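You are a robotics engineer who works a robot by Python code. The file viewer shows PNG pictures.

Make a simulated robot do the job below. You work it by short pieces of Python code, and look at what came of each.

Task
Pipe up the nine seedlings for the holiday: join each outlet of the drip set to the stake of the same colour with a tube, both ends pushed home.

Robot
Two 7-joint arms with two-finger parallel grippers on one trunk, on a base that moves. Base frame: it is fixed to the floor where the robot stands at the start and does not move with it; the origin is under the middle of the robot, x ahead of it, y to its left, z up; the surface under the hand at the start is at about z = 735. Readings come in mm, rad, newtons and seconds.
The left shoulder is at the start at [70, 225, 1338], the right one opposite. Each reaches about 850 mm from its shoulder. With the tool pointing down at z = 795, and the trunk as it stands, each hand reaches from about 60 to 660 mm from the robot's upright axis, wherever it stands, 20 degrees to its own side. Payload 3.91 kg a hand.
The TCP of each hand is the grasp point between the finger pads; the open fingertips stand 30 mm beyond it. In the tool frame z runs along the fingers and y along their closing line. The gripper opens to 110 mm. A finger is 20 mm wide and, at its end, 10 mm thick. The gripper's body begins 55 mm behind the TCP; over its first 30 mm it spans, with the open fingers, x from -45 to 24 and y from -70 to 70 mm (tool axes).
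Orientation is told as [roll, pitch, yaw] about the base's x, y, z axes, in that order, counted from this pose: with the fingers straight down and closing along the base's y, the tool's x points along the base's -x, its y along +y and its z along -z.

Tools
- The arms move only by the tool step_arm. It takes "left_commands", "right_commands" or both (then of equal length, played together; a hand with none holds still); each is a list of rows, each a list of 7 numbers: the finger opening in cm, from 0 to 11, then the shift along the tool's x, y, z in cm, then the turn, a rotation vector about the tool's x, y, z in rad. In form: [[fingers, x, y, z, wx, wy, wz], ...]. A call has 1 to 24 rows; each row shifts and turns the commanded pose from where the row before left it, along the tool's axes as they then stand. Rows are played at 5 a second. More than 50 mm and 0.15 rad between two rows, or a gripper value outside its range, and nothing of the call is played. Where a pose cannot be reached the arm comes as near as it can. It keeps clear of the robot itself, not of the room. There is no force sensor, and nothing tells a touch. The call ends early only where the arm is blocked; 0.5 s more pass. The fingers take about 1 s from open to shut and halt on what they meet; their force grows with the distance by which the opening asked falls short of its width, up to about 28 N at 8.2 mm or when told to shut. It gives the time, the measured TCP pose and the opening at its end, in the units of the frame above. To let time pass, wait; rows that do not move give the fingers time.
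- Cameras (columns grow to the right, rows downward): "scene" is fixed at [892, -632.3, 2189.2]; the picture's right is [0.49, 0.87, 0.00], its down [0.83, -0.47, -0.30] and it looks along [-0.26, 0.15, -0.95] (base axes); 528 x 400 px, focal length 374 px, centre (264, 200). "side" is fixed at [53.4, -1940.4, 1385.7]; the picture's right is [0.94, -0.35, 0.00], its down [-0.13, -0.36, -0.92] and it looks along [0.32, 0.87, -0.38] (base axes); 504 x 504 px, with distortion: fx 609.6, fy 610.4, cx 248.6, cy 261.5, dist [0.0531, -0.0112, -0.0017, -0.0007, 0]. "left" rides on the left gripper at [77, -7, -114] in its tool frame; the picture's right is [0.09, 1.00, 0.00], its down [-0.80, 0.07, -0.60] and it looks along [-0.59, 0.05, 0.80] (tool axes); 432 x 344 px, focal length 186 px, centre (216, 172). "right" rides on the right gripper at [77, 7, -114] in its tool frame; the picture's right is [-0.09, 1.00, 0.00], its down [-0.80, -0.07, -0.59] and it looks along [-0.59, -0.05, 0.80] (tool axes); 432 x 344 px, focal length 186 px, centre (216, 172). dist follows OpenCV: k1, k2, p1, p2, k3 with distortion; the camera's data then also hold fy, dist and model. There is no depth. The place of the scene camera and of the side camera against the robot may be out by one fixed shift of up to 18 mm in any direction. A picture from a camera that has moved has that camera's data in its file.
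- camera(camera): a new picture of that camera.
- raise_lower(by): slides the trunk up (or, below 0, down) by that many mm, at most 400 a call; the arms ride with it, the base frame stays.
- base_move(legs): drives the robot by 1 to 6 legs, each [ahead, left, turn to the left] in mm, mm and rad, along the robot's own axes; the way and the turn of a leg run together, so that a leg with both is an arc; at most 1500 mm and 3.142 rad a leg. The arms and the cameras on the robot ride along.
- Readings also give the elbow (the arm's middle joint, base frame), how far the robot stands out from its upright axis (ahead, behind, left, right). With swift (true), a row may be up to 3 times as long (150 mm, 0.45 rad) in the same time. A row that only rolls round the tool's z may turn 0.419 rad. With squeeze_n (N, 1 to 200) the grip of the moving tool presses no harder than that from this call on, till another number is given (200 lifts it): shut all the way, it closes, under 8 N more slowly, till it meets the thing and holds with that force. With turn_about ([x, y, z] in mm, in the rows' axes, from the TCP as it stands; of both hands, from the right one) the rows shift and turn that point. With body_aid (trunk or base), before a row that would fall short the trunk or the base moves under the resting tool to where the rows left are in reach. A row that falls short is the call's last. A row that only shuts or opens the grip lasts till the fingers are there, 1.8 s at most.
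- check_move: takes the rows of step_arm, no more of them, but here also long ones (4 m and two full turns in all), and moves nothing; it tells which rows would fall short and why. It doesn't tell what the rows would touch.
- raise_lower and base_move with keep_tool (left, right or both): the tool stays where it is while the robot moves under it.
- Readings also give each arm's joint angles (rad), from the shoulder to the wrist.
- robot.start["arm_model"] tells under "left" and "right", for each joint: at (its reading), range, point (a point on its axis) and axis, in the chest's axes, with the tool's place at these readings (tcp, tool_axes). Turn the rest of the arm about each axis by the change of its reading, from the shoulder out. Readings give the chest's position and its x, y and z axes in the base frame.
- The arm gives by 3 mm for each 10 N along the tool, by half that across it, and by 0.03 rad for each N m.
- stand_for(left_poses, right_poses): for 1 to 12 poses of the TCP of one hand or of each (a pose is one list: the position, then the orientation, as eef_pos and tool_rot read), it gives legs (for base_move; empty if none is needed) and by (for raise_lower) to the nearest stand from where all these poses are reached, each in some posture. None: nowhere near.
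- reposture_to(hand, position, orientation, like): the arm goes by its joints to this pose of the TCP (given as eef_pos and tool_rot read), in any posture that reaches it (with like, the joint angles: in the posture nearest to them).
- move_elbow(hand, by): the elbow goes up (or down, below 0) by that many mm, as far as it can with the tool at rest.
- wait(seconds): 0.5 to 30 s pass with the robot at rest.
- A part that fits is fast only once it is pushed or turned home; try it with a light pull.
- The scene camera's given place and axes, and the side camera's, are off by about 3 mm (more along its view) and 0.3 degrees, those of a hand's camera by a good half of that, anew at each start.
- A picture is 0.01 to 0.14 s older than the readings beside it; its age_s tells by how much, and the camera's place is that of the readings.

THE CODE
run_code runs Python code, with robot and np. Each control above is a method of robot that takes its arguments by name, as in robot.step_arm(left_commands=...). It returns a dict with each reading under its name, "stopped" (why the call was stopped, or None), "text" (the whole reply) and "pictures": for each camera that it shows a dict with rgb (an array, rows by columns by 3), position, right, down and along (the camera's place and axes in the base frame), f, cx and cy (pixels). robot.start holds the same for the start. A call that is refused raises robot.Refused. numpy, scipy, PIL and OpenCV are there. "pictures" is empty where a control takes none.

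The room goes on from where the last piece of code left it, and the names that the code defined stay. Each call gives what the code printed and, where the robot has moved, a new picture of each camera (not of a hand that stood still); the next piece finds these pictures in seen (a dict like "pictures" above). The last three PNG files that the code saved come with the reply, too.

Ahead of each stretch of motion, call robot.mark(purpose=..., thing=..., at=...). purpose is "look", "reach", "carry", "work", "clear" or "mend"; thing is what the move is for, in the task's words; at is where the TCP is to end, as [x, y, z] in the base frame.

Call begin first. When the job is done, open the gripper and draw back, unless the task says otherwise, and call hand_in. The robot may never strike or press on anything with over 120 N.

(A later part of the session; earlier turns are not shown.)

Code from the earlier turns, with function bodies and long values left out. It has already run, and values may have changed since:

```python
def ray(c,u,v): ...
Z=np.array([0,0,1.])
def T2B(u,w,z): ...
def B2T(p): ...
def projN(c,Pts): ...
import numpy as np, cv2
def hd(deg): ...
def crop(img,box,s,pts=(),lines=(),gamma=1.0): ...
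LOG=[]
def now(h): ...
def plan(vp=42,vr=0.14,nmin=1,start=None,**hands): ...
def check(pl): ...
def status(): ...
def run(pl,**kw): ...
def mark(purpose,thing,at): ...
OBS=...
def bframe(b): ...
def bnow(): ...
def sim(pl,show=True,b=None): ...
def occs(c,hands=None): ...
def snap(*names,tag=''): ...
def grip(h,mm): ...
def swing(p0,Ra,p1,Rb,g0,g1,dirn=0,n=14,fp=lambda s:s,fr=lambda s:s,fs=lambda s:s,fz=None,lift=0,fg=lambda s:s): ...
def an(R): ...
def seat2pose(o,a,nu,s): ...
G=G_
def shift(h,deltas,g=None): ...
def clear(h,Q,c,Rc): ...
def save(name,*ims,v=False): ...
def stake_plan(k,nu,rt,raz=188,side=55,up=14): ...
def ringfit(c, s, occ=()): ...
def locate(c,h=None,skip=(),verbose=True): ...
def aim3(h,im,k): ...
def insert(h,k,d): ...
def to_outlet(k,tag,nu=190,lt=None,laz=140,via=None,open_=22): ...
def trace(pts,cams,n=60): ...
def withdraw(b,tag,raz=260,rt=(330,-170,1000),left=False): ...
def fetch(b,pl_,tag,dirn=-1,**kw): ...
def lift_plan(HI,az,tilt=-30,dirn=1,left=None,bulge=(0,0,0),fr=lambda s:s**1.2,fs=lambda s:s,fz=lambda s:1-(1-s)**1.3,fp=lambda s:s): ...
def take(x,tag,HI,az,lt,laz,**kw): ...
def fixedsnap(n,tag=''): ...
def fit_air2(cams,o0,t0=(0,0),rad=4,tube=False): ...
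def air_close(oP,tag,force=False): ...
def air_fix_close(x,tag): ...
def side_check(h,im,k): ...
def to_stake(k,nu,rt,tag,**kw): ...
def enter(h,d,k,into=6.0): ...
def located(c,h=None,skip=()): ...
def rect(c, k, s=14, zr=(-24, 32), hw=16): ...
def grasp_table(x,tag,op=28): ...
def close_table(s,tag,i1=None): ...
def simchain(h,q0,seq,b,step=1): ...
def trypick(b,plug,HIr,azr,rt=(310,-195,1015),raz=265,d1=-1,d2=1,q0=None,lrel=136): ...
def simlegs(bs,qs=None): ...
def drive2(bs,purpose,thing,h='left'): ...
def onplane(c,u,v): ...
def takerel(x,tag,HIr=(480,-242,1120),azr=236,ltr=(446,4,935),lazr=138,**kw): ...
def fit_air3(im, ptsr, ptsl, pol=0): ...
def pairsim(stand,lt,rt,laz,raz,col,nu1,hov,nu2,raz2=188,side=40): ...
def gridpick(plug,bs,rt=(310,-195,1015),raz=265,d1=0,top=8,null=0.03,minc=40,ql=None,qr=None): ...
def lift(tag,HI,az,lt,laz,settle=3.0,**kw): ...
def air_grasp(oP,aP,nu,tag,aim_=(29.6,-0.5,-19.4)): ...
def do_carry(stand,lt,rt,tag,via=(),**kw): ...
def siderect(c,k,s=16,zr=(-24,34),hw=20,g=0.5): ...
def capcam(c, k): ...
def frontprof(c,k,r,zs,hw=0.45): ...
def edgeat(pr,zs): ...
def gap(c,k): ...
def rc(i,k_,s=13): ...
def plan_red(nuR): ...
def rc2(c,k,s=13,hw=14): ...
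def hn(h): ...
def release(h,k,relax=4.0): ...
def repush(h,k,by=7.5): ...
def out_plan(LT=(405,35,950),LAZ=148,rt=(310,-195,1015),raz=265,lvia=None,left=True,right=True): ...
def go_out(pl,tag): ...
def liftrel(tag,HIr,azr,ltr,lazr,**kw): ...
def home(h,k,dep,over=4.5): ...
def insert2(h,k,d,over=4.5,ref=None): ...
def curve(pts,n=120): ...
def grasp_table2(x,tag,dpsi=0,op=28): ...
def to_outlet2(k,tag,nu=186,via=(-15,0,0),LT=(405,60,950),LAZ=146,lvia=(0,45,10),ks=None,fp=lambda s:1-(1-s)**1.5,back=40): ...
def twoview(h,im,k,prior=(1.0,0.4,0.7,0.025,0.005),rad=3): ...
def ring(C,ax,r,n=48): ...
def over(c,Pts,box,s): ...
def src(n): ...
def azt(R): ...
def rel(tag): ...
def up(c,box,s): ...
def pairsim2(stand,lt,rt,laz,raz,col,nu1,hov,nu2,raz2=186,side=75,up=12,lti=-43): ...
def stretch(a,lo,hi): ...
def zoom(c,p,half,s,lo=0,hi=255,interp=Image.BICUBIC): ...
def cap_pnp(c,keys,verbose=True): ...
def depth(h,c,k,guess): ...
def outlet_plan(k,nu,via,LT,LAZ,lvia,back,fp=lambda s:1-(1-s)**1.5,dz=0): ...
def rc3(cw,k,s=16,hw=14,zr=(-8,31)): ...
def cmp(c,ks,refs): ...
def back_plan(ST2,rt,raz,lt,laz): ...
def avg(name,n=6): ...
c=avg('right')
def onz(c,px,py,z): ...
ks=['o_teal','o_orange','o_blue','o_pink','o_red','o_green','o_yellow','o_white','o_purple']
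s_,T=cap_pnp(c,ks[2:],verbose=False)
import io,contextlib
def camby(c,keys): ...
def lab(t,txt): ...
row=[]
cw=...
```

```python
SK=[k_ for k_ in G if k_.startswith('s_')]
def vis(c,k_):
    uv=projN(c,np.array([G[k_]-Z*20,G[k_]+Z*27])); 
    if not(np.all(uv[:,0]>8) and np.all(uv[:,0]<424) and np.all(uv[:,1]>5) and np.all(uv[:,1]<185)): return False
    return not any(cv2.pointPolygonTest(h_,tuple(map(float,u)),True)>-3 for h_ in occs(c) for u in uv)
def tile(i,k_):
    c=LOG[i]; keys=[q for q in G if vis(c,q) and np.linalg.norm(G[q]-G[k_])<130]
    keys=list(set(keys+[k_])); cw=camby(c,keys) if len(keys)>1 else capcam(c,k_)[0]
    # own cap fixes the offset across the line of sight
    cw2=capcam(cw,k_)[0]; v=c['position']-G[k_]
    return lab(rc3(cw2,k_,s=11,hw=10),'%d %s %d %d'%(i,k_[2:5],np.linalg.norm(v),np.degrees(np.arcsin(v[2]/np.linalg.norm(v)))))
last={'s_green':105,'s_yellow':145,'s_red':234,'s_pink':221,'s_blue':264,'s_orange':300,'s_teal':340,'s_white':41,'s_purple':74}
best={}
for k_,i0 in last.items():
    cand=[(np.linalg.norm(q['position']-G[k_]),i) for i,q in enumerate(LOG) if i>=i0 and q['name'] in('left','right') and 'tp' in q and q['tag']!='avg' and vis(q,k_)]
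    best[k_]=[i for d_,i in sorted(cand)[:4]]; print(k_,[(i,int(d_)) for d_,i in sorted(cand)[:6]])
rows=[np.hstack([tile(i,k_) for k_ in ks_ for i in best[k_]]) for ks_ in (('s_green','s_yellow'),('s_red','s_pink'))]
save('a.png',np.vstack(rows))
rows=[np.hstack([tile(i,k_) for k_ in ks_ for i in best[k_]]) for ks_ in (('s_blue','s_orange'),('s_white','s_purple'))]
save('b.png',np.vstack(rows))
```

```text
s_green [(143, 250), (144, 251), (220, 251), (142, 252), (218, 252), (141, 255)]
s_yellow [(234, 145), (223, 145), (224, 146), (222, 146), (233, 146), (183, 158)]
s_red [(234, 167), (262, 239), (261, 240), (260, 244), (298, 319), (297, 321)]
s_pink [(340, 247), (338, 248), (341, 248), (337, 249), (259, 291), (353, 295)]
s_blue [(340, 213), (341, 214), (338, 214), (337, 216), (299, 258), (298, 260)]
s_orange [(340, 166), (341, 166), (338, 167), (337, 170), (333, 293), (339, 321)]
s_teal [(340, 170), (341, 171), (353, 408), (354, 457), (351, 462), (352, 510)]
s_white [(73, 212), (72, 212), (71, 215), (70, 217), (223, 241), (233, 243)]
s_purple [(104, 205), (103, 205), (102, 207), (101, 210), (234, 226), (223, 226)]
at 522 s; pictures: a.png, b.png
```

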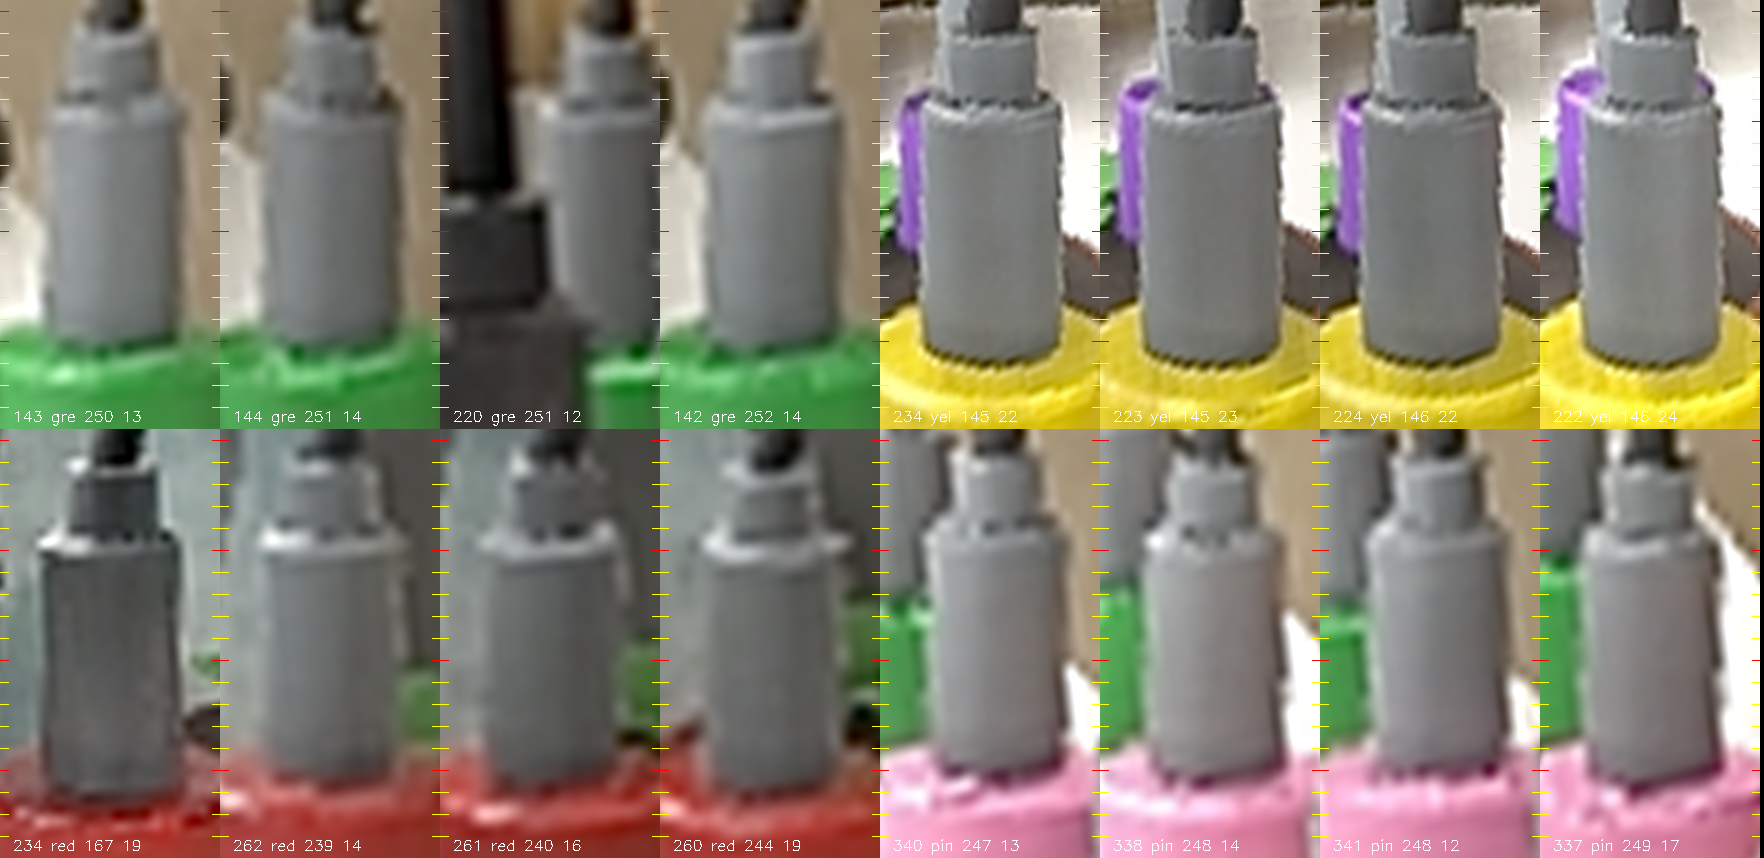

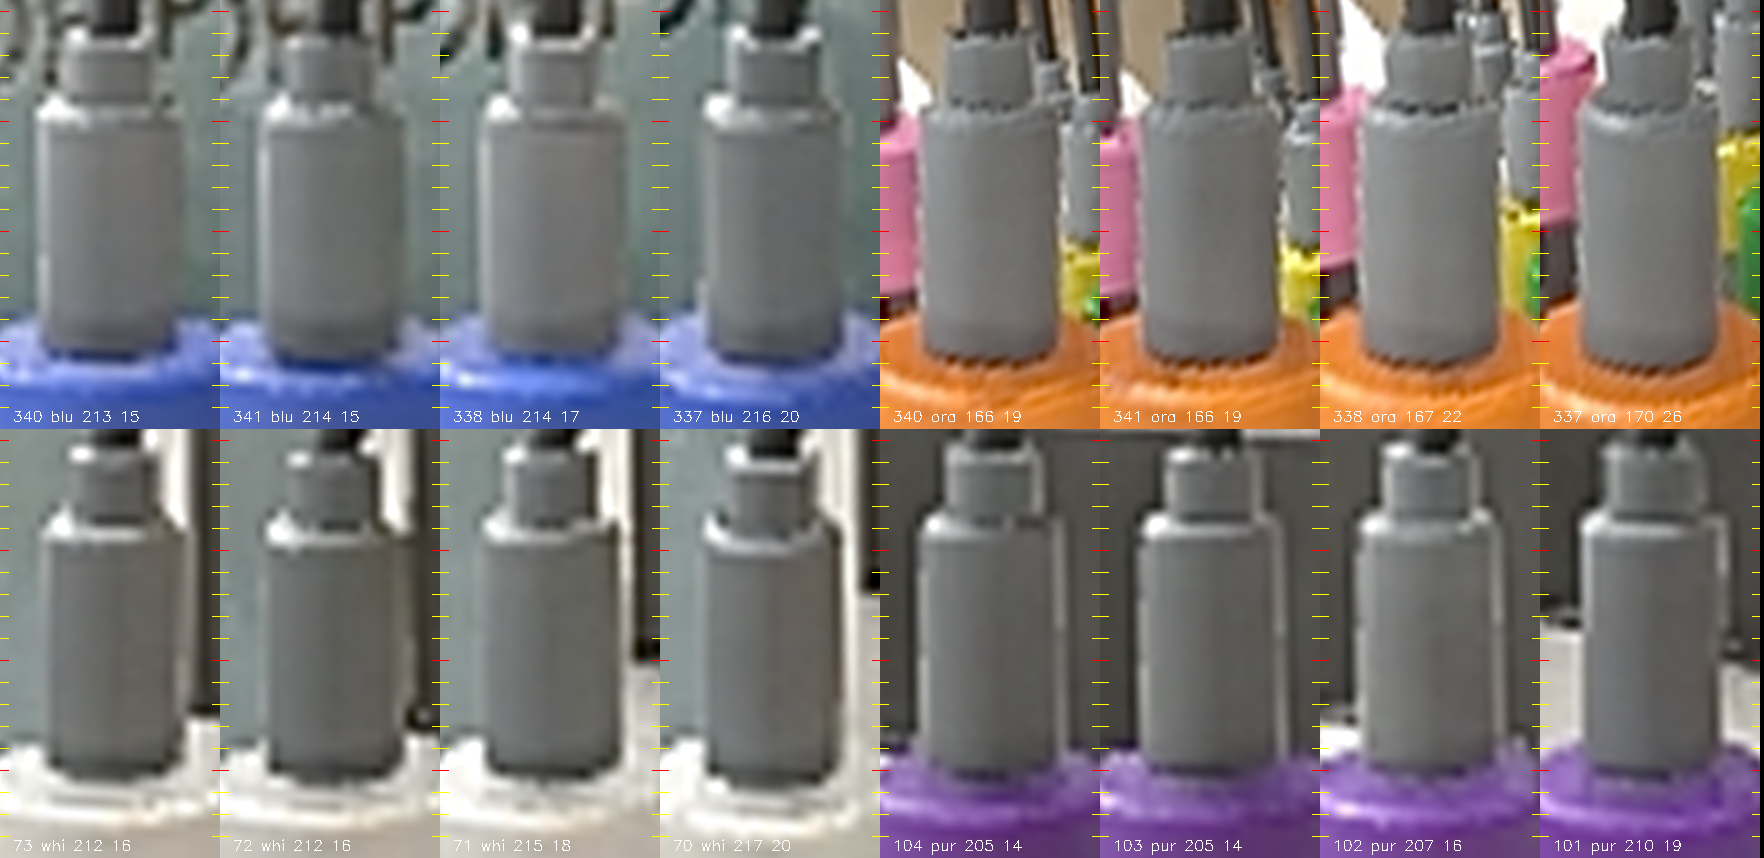

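```python
OBS['printer']=((490,900),(-2100,-1570),(735,960))
SR=np.array([32.5,0,-20.5,0]); k='o_yellow'
s_,T=cap_pnp(c,['o_red','o_green','o_yellow','o_white','o_purple'],verbose=False)
pg,Rg=seat2pose(G[k]+s_*0.5,-Z,182,SR); pv=pg+hd(182)*36+Z*10
pl=plan(right=swing(*now('right'),pv,Rg,30,24,n=4)+[(pg+hd(182)*12+Z*2,Rg,24),(pg,Rg,24)],vp=22); sim(pl); r=check(pl)
print([np.round(B2T(s[0])).astype(int).tolist() for s in pl['right'][1]])
def seatnow(c,k,keys):
    s_,T=cap_pnp(c,keys,verbose=False); s=(G[k]+s_-c['tp'])@an(c['tR']); print(k,'socket in the hand',np.round(s,2)); return s
if 'every row' in r['text']:
    mark('mend','yellow tube',pg); run(pl); c0=snap('right',tag='fixy0')['right']
    s=seatnow(c0,k,['o_red','o_green','o_yellow','o_white','o_purple'])
    save('a.png',*cmp(c0,('o_red','o_green','o_yellow','o_white','o_purple'),['o_red','o_green','o_yellow','o_white','o_purple']))
```

```text
world shift [ 0.66 -0.4   1.21] res [-0.02  0.01 -0.02  0.03 -0.08 -0.01 -0.07  0.14 -0.05 -0.02 -0.11 -0.07  0.08  0.04  0.16]
right 5 rows; err 0.0 margin 0.47 camgap 135 q [ 0.57  0.87 -1.79  1.84  0.63 -0.88  1.18] near {'set': 8, 'tubes': -15, 'bluearch': 62}
arm gap 250
every row is in reach
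[[263, -1288, 865], [274, -1280, 848], [290, -1275, 835], [306, -1274, 829], [315, -1274, 827]]
right off [ 1.75  2.09 -1.57] rot 0.003
world shift [ 1.48  1.06 -0.67] res [-0.01 -0.   -0.04  0.02 -0.06 -0.02 -0.05  0.13 -0.06 -0.01 -0.07 -0.02  0.06  0.01  0.15]
o_yellow socket in the hand [ 32.21  -0.87 -19.85]
world shift [ 1.48  1.06 -0.67] res [-0.01 -0.   -0.04  0.02 -0.06 -0.02 -0.05  0.13 -0.06 -0.01 -0.07 -0.02  0.06  0.01  0.15]
at 523 s; pictures: scene, right, side, a.png
```

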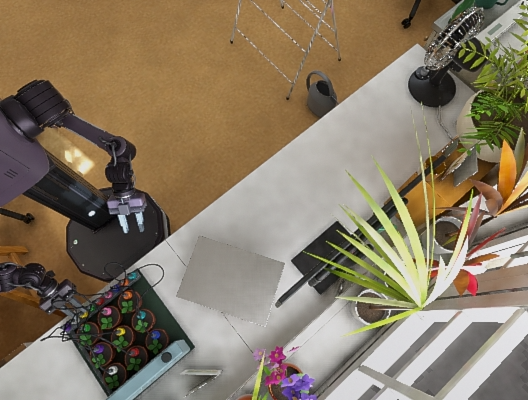

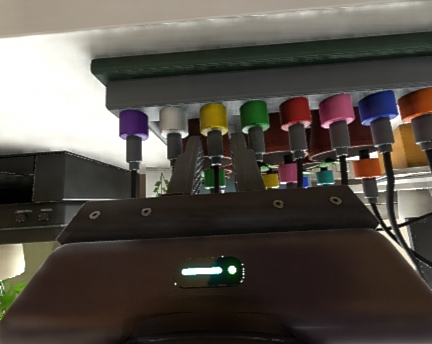

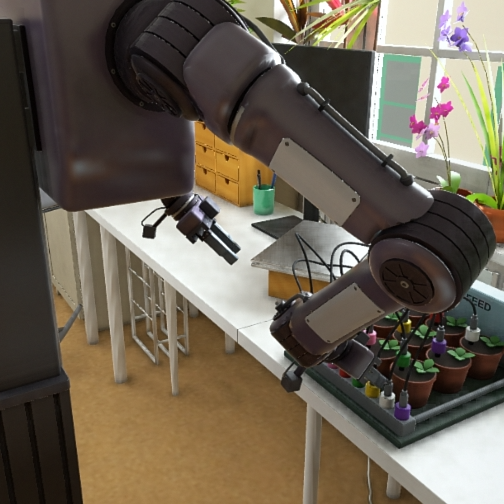

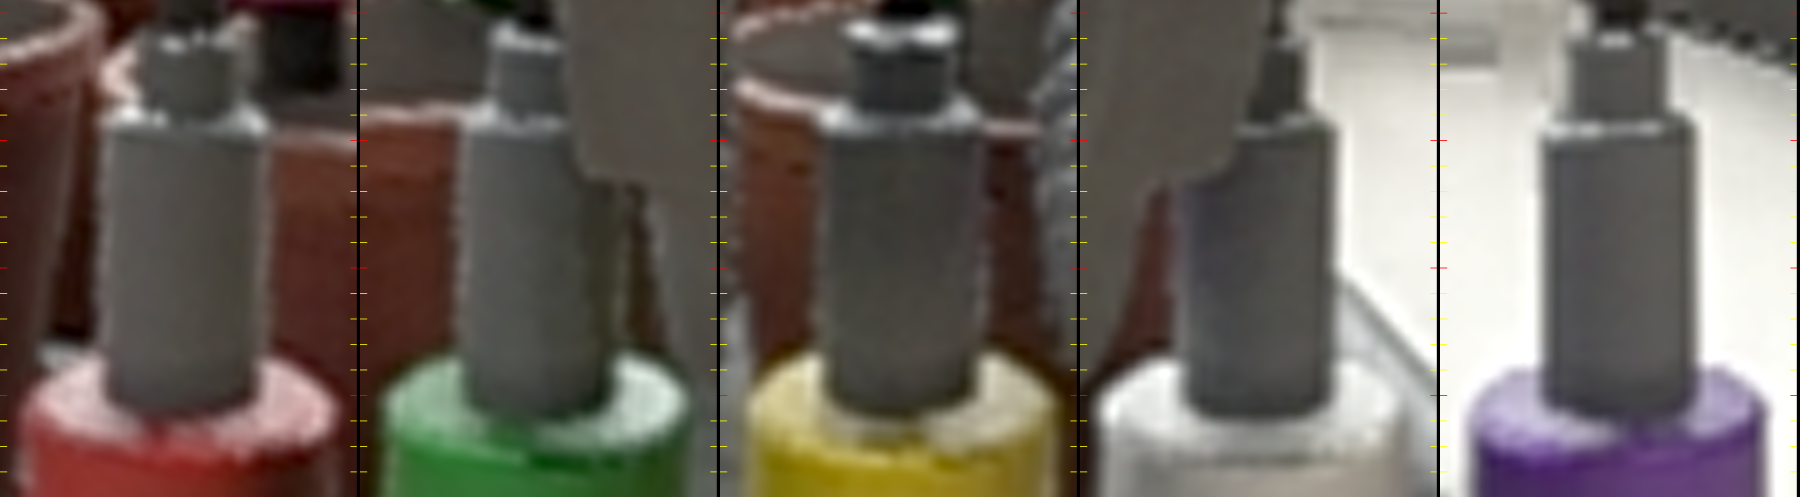

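```python
def repush2(h,k,s,what,by=7.0):
    p,R=now(h); F=an(R); mark('mend',what,p-Z*1)
    if abs(s[1])>0.5: run(shift(h,[F[:,1]*s[1]*0.9]))
    grip(h,0); p=now(h)[0]; run(shift(h,[-(Z+hn(h)/3)*by*f for f in (0.35,0.3,0.2,0.15)]))
    print('moved',B2T(now(h)[0]-p)); return snap(h,tag='repush')[h]
KO=['o_red','o_green','o_yellow','o_white','o_purple']
c1=repush2('right',k,s,'yellow tube')
save('a.png',*cmp(c1,KO,KO))
```

```text
right off [-0.61  0.38 -0.5 ] rot 0.000
right width 11.2 None
right off [-2.62  0.58  6.6 ] rot 0.013
moved [-0.28  0.66 -0.4 ]
world shift [0.35 0.67 1.09] res [-0.01  0.01 -0.01  0.05 -0.07  0.04 -0.    0.12  0.05 -0.07 -0.04 -0.19  0.03 -0.02  0.11]
at 526 s; pictures: scene, right, side, a.png
```

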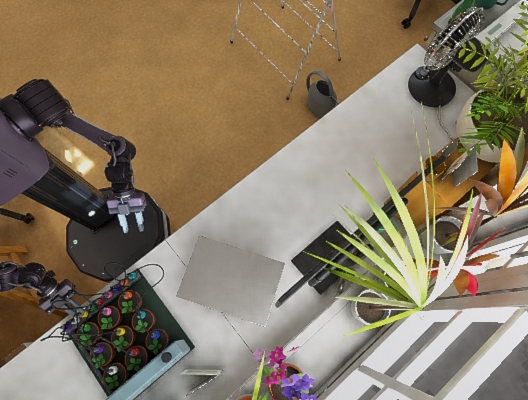

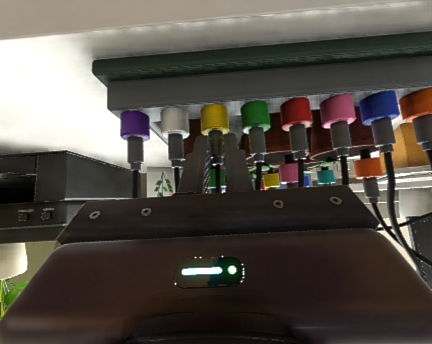

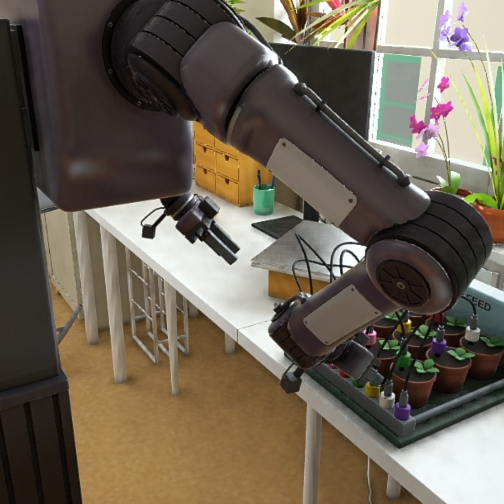

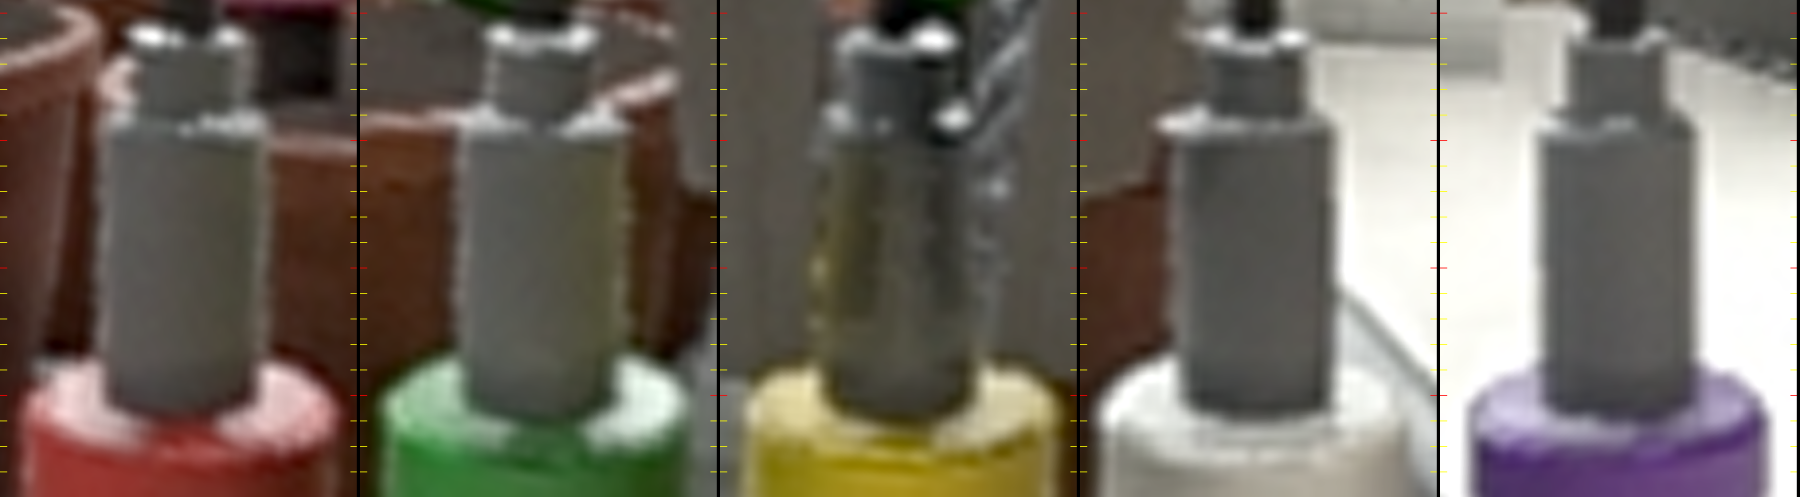

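```python
c2=release('right',k,relax=6.0); save('a.png',*cmp(c2,KO,KO))
SS=np.array([33.0,0,-19.5,0]); nu=255
pg,Rg=seat2pose(G['s_purple'],-Z,nu,SS); pv=pg+hd(nu)*110+Z*22
p,R=now('right'); p1=p+hn('right')*45+Z*12
# a curve round the corner of the set
c1_,c2_=T2B(235,-1370,870),T2B(330,-1440,895)
w=swing(p1,R,pv,Rg,22,28,n=12,fr=lambda s:s**1.2,fs=lambda s:s**1.2)
w=[((1-s)**3*p1+3*s*(1-s)**2*c1_+3*s*s*(1-s)*c2_+s**3*pv,Rq,g) for s,(q,Rq,g) in zip(np.arange(1,13)/12,w)]
pl=plan(right=[(p1,R,22)]+w,vp=36); o_=sim(pl); r=check(pl)
cl_=clear('right',np.array(o_['right']),*bframe(bnow())); print({k_:np.round(cl_[k_]).astype(int).tolist() for k_ in ('tubes','set','printer')})
print([np.round(B2T(s[0])).astype(int).tolist() for s in pl['right'][1]])
```

```text
right off [ 2.32 -0.41 -6.2 ] rot 0.012
right width 22.7 None
world shift [0.31 0.61 1.02] res [-0.02  0.03  0.    0.05 -0.07  0.06 -0.02  0.04 -0.04 -0.07 -0.01 -0.19  0.07  0.    0.19]
right 12 rows; err 0.0 margin 0.44 camgap 137 q [ 1.07  0.98 -1.61  1.17 -0.66  0.63  0.54] near {'set': 15, 'tubes': 0, 'bluearch': 71, 'printer': 57}
arm gap 252
every row is in reach
{'tubes': [0, 28, 32, 25, 12, 4, 15, 14, 21, 22, 17, 14], 'set': [16, 40, 51, 56, 58, 66, 75, 82, 86, 87, 85, 84], 'printer': [312, 320, 293, 262, 229, 195, 161, 128, 99, 78, 69, 57]}
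[[296, -1274, 832], [268, -1288, 843], [264, -1321, 854], [271, -1350, 864], [285, -1372, 872], [303, -1389, 879], [326, -1401, 884], [352, -1409, 888], [380, -1412, 891], [409, -1410, 893], [434, -1405, 894], [446, -1402, 894]]
at 527 s; pictures: scene, right, side, a.png
```

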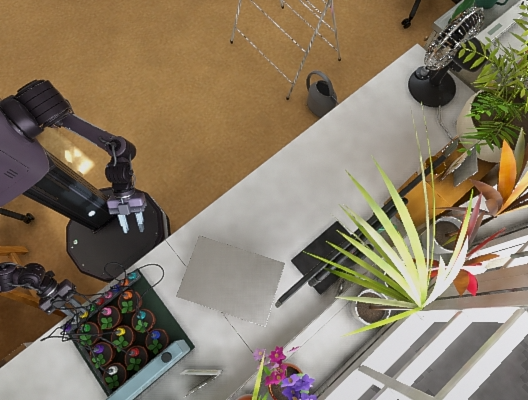

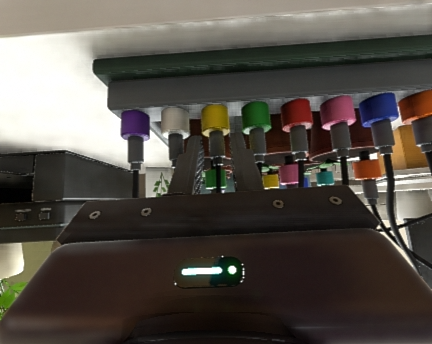

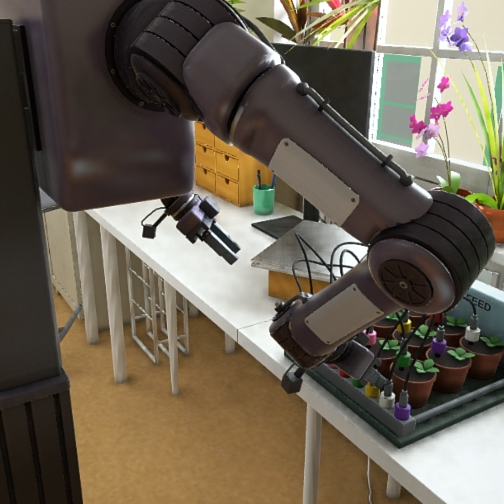

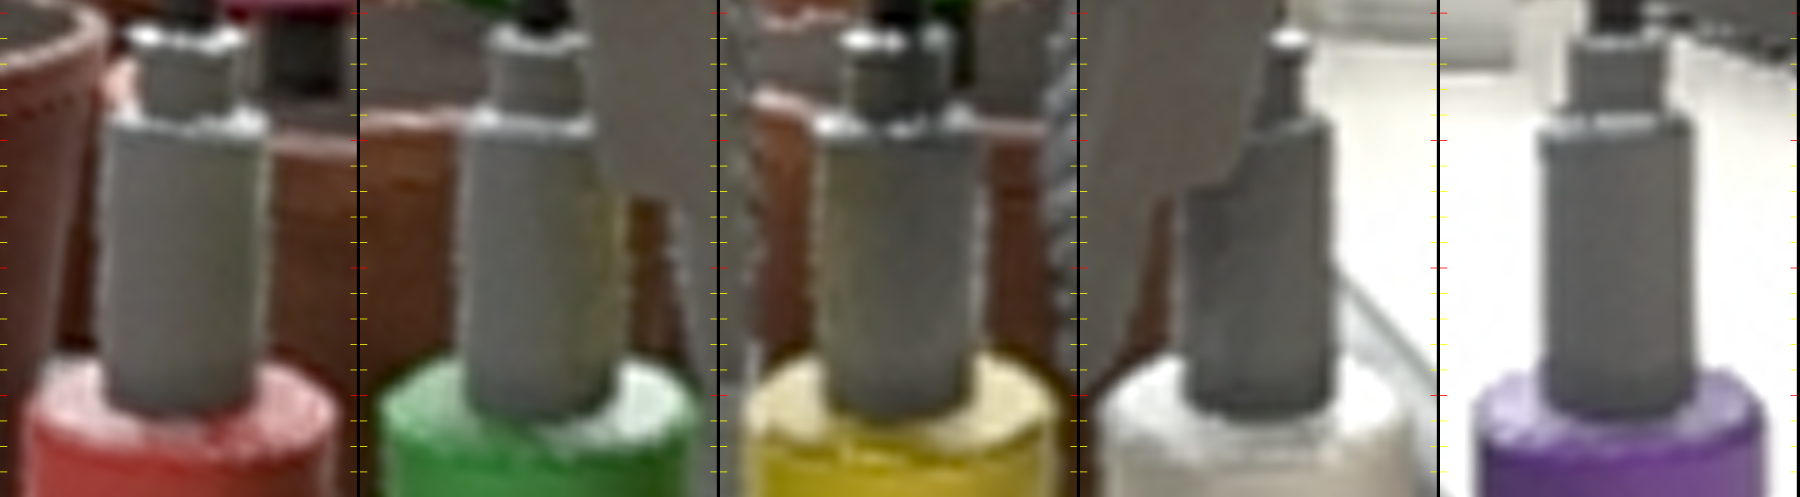

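```python
mark('mend','purple tube',pv); run(pl); im=snap('right','side','scene',tag='prep'); c=im['right']
KS=['s_green','s_purple','s_white']
save('a.png',*cmp(c,KS+['s_yellow'],KS)); save('b.png',crop(c['rgb'],(40,20,400,220),5,gamma=0.75)[::-1,::-1]); status()
```

```text
right off [-1.15  0.12 -0.62] rot 0.007
world shift [-0.74  1.1   0.29] res [ 0.01 -0.01 -0.02 -0.01 -0.02 -0.06  0.    0.03  0.09]
left [ 240.38 -931.21  950.3 ] az,tilt None w 42.6 q [-0.69 -0.1   0.39  2.32 -1.1  -0.67  0.2 ] elb [-195.48 -905.13 1098.8 ]
right [  444.76 -1401.61   893.3 ] az,tilt None w 28.5 q [ 1.26  0.99 -1.99  1.23 -0.37  0.68  0.76] elb [  154.62 -1572.94  1275.4 ]
base [  -87.98 -1108.97] 0.0 chest [  -84.08 -1111.01  1336.9 ] t 530.3
at 530 s; pictures: scene, right, side, a.png, b.png
```

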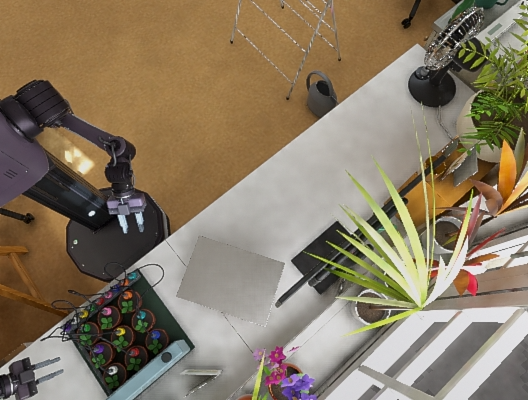

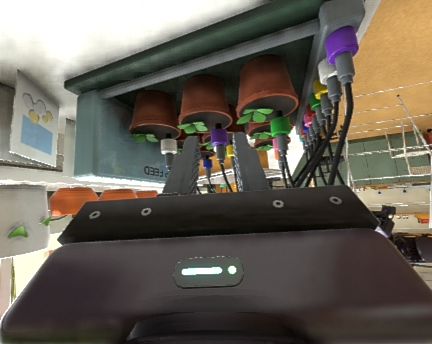

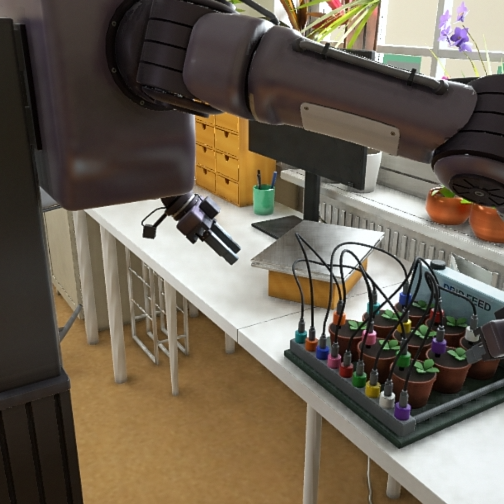

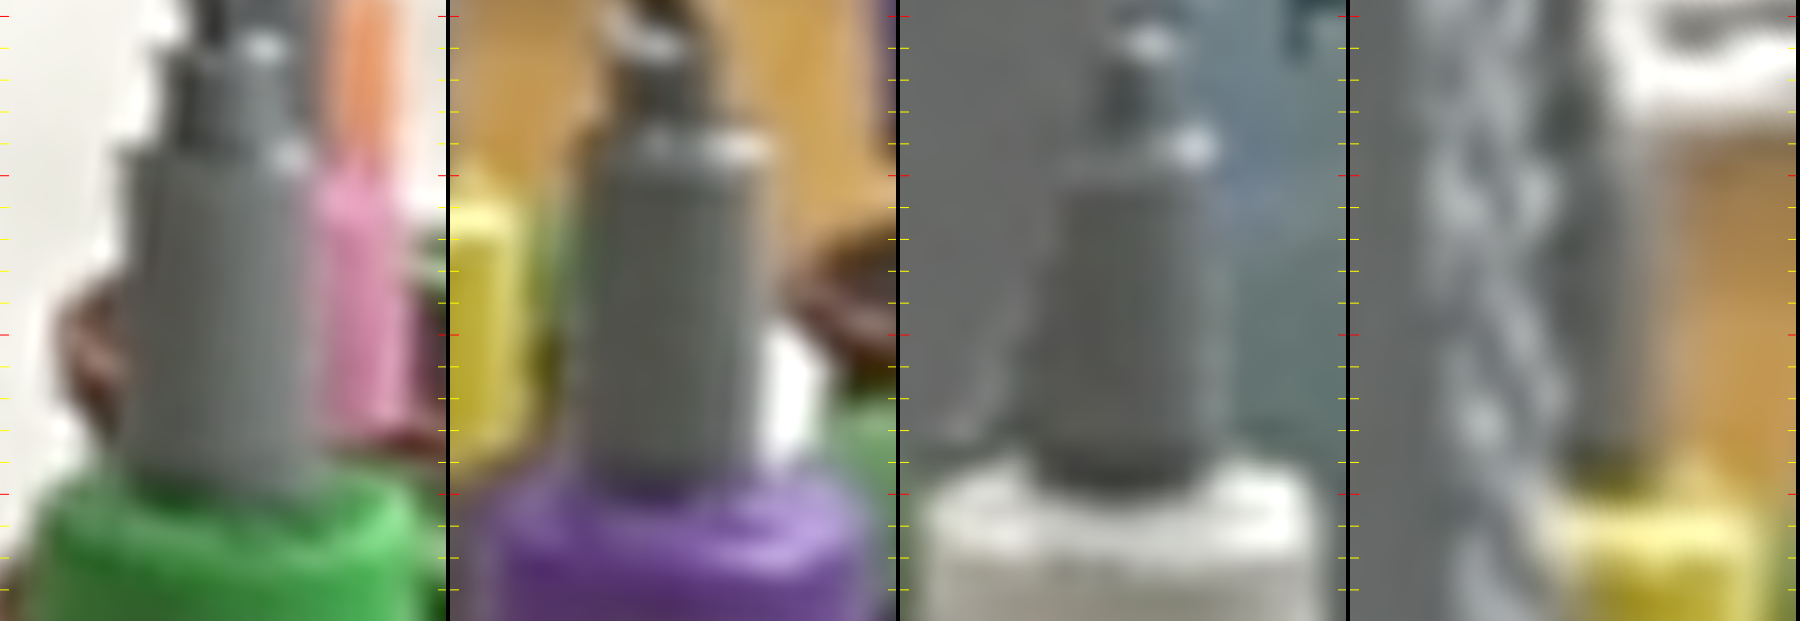

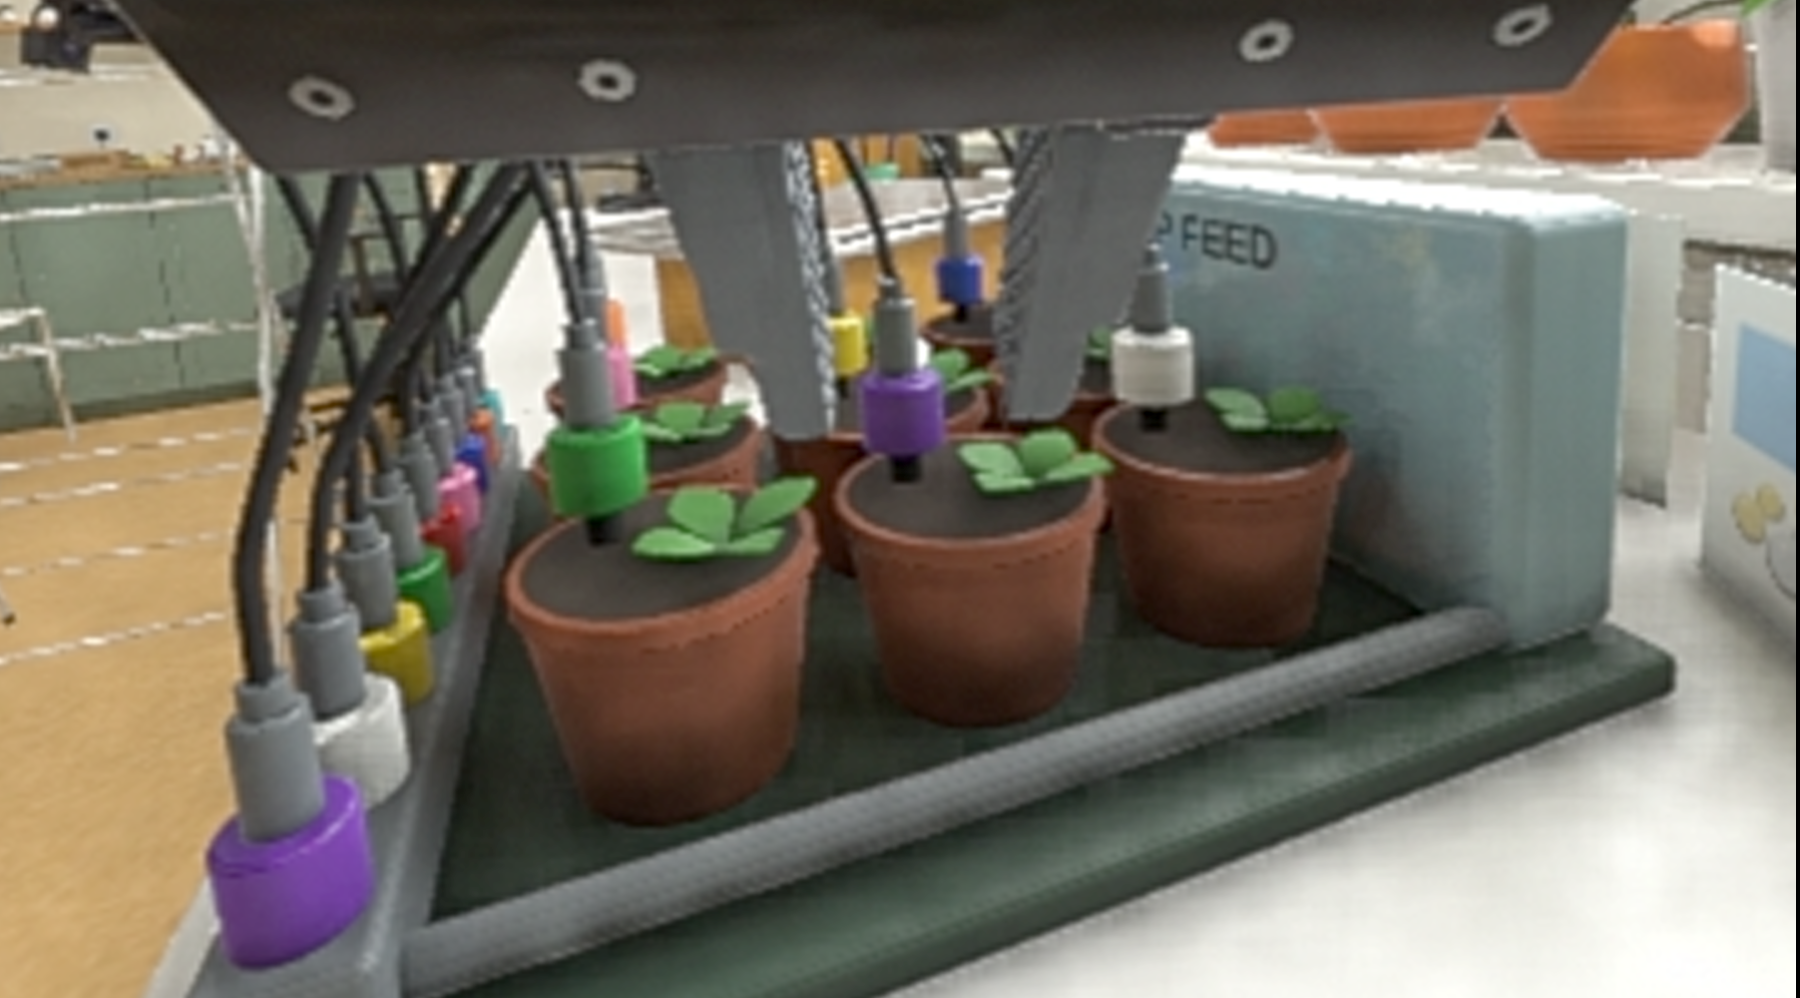

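```python
k='s_purple'; s_,T=cap_pnp(c,KS,verbose=False)
pg,Rg=seat2pose(G[k]+s_*0.5,-Z,255,SS)
pl=plan(right=[(pg+hd(255)*45+Z*7,Rg,26),(pg+hd(255)*12+Z*2,Rg,26),(pg,Rg,26)],vp=26); sim(pl); r=check(pl)
if 'every row' in r['text']:
    mark('mend','purple tube',pg); run(pl); im=snap('right','side',tag='fixp0'); c0=im['right']
    KS2=KS+['s_red']; s=seatnow(c0,k,KS)
    save('a.png',*cmp(c0,KS+['s_red'],KS)); save('b.png',crop(c0['rgb'],(60,40,380,200),5,gamma=0.75)[::-1,::-1]); status()
```

```text
world shift [-0.74  1.1   0.29] res [ 0.01 -0.01 -0.02 -0.01 -0.02 -0.06  0.    0.03  0.09]
right 6 rows; err 0.0 margin 0.62 camgap 169 q [ 1.09  0.77 -1.7   1.14 -0.51  0.5   0.72] near {'tank': 89, 'set': 53, 'tubes': -48, 'printer': 63}
arm gap 330
every row is in reach
right off [ 0.68 -0.76 -0.06] rot 0.006
world shift [-0.24  0.83  0.19] res [-0.01  0.03  0.08  0.01 -0.02 -0.04 -0.   -0.01 -0.05]
s_purple socket in the hand [ 32.98   0.7  -20.21]
world shift [-0.24  0.83  0.19] res [-0.01  0.03  0.08  0.01 -0.02 -0.04 -0.   -0.01 -0.05]
left [ 240.34 -930.9   950.3 ] az,tilt None w 42.6 q [-0.69 -0.1   0.39  2.33 -1.11 -0.67  0.2 ] elb [-193.77 -905.24 1094.3 ]
right [  474.7 -1295.7   872. ] az,tilt None w 26.1 q [ 1.21  0.77 -1.95  1.19 -0.31  0.55  0.88] elb [  196.33 -1530.13  1247.5 ]
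base [  -87.98 -1108.97] 0.0 chest [  -82.39 -1111.74  1334.7 ] t 532.1
at 532 s; pictures: scene, right, side, a.png, b.png
```

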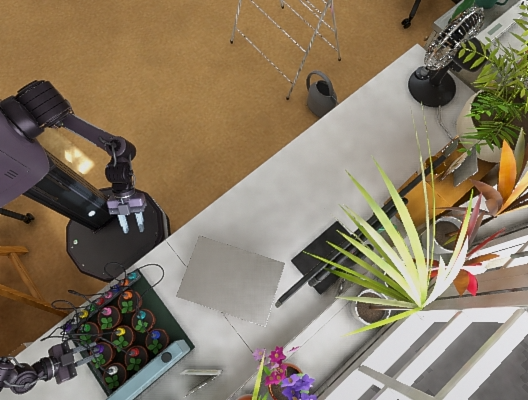

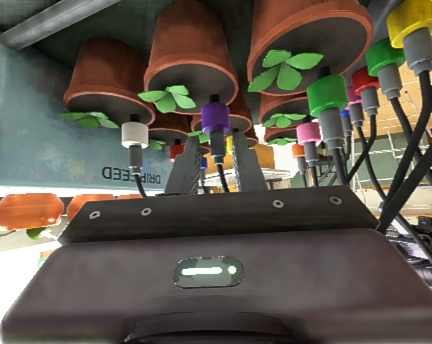

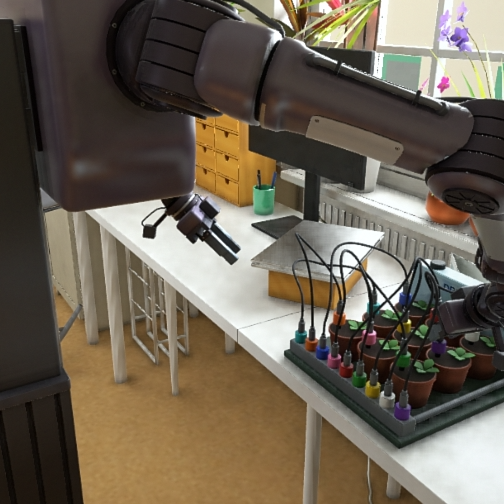

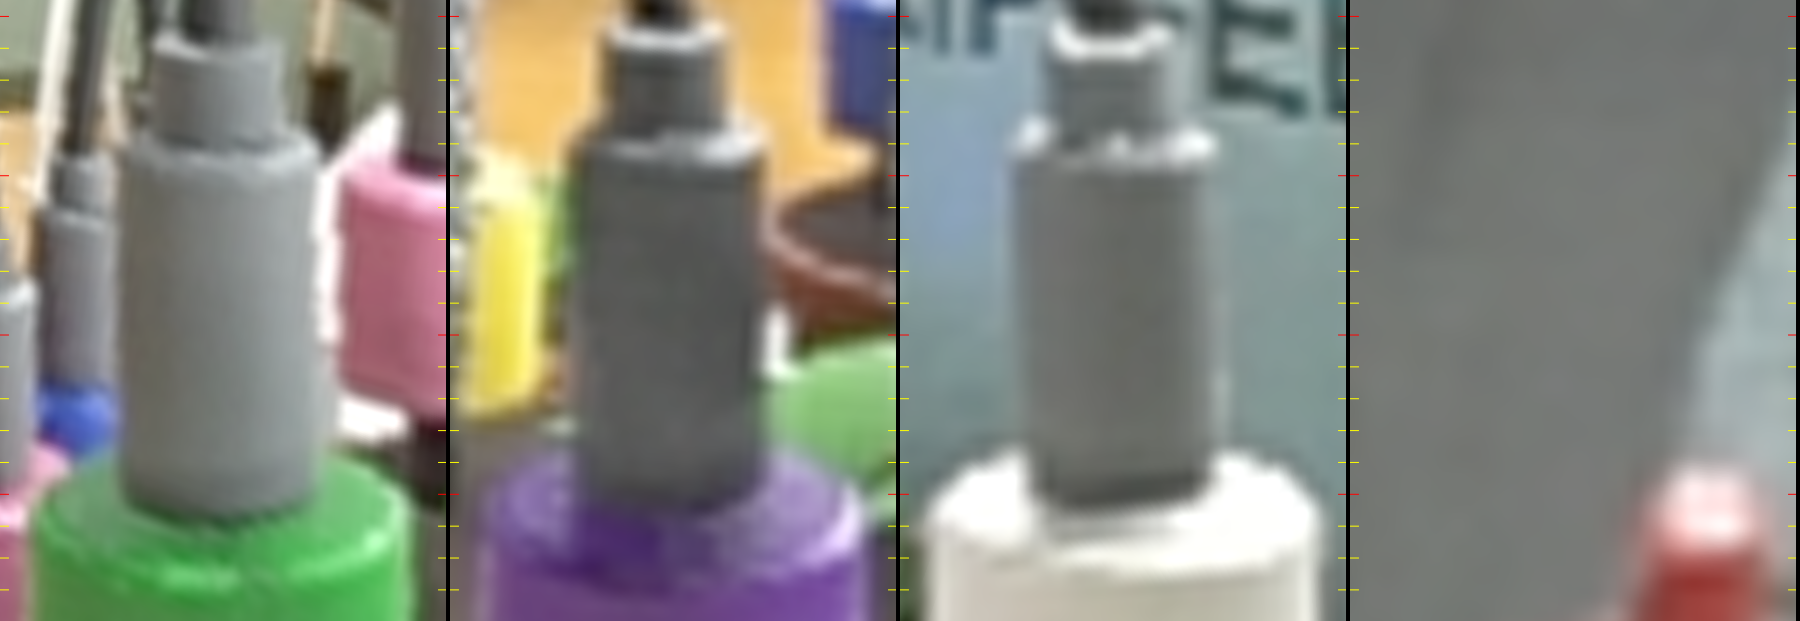

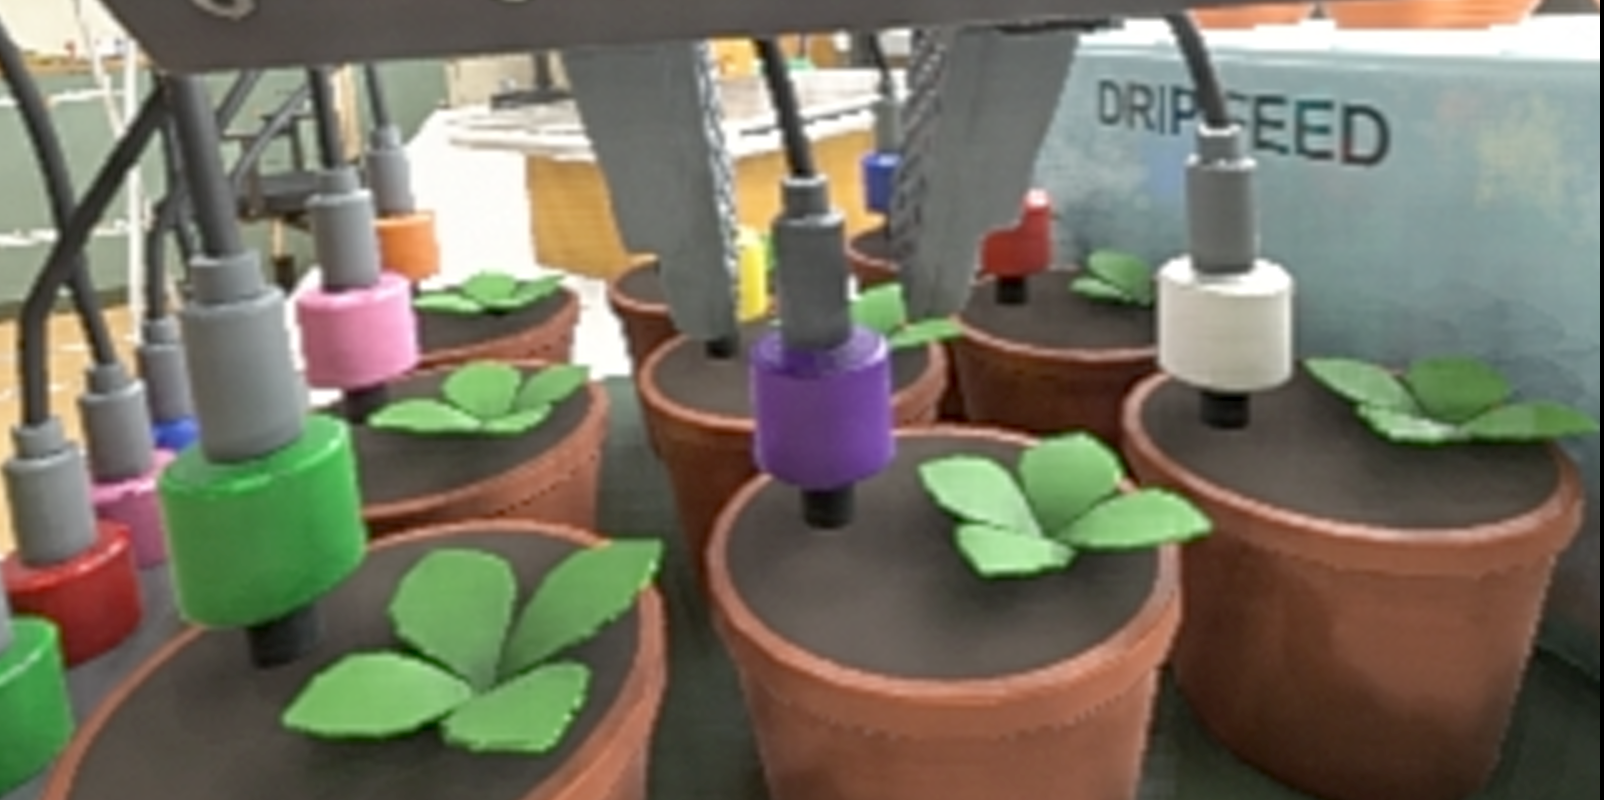

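```python
c1=repush2('right',k,s,'purple tube',by=7.0)
save('a.png',*cmp(c1,KS,KS))
```

```text
right off [ 0.61 -0.16 -0.  ] rot 0.003
right width 11.9 None
right off [-1.4  -2.21  4.  ] rot 0.007
moved [-0.8   0.05 -3.  ]
world shift [-0.56  1.01 -1.18] res [-0.02  0.08  0.22  0.02 -0.09 -0.24 -0.01  0.02  0.04]
at 534 s; pictures: scene, right, side, a.png
```

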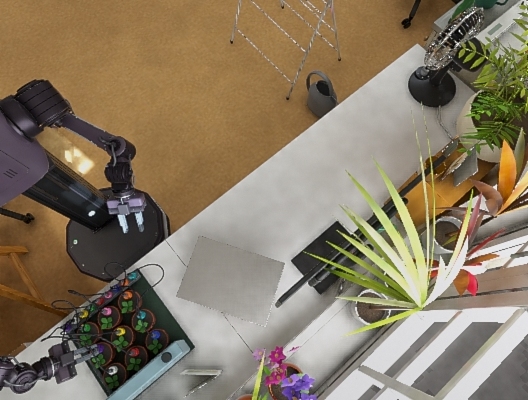

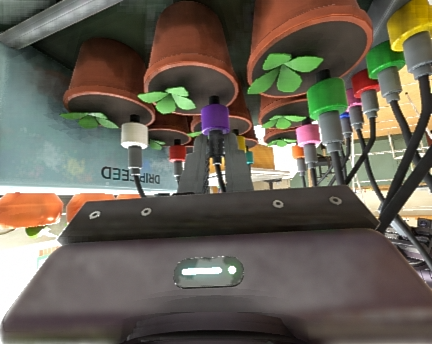

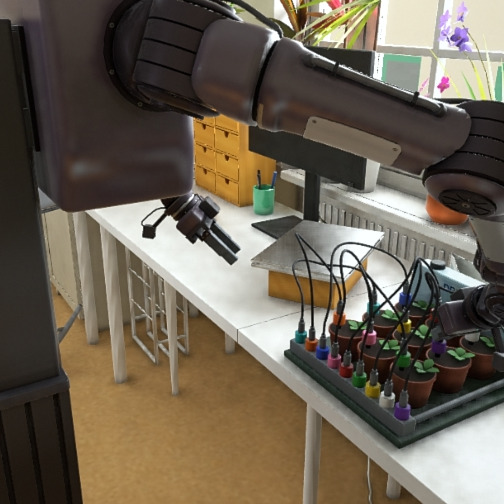

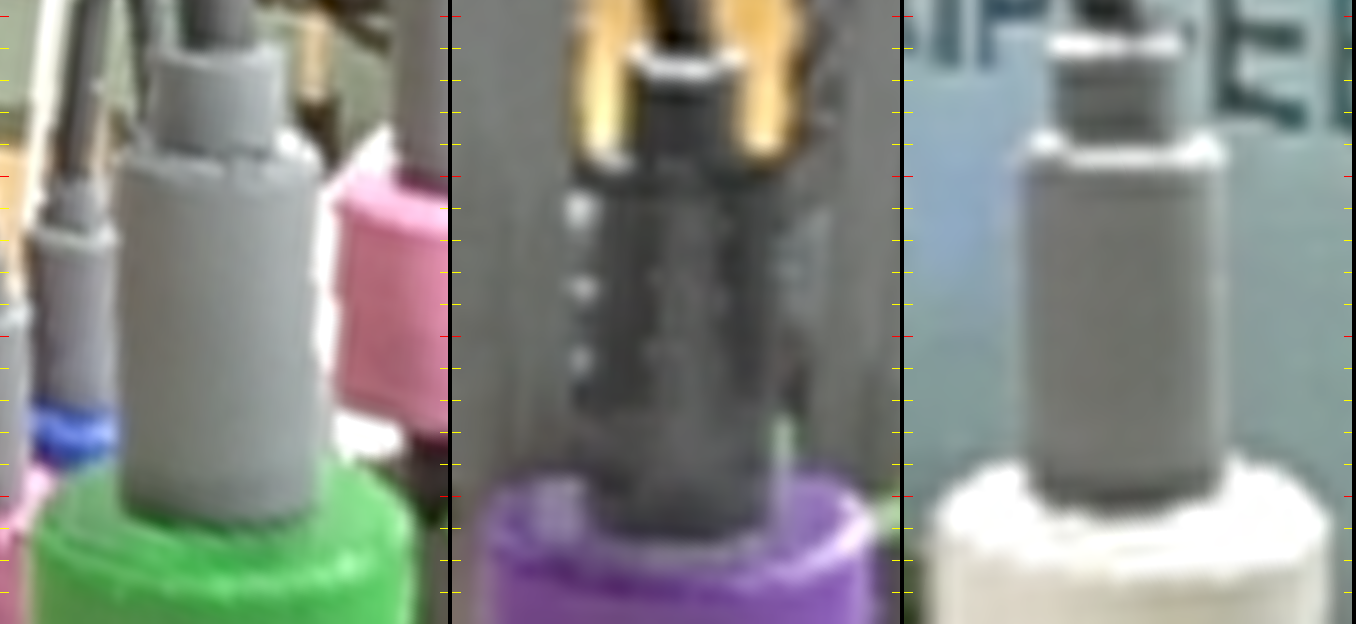

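```python
c2=release('right',k,relax=4.5); c2=avg('right',3); save('a.png',*cmp(c2,KS+['s_pink'],KS)); status()
```

```text
right off [ 1.87  2.39 -5.6 ] rot 0.012
right width 21.8 None
world shift [ 0.82  1.17 -1.  ] res [-0.01  0.04  0.12  0.01 -0.03 -0.07 -0.   -0.02 -0.06]
left [ 240.12 -930.45  951.9 ] az,tilt None w 42.6 q [-0.69 -0.1   0.39  2.33 -1.11 -0.67  0.21] elb [-193.79 -906.46 1091.9 ]
right [  475.49 -1295.24   867.8 ] az,tilt None w 21.8 q [ 1.2   0.77 -1.94  1.19 -0.31  0.53  0.88] elb [  197.29 -1529.9   1245.8 ]
base [  -87.88 -1108.99] 0.0 chest [  -83.95 -1110.84  1334.8 ] t 535.4
at 535 s; pictures: scene, right, side, a.png
```

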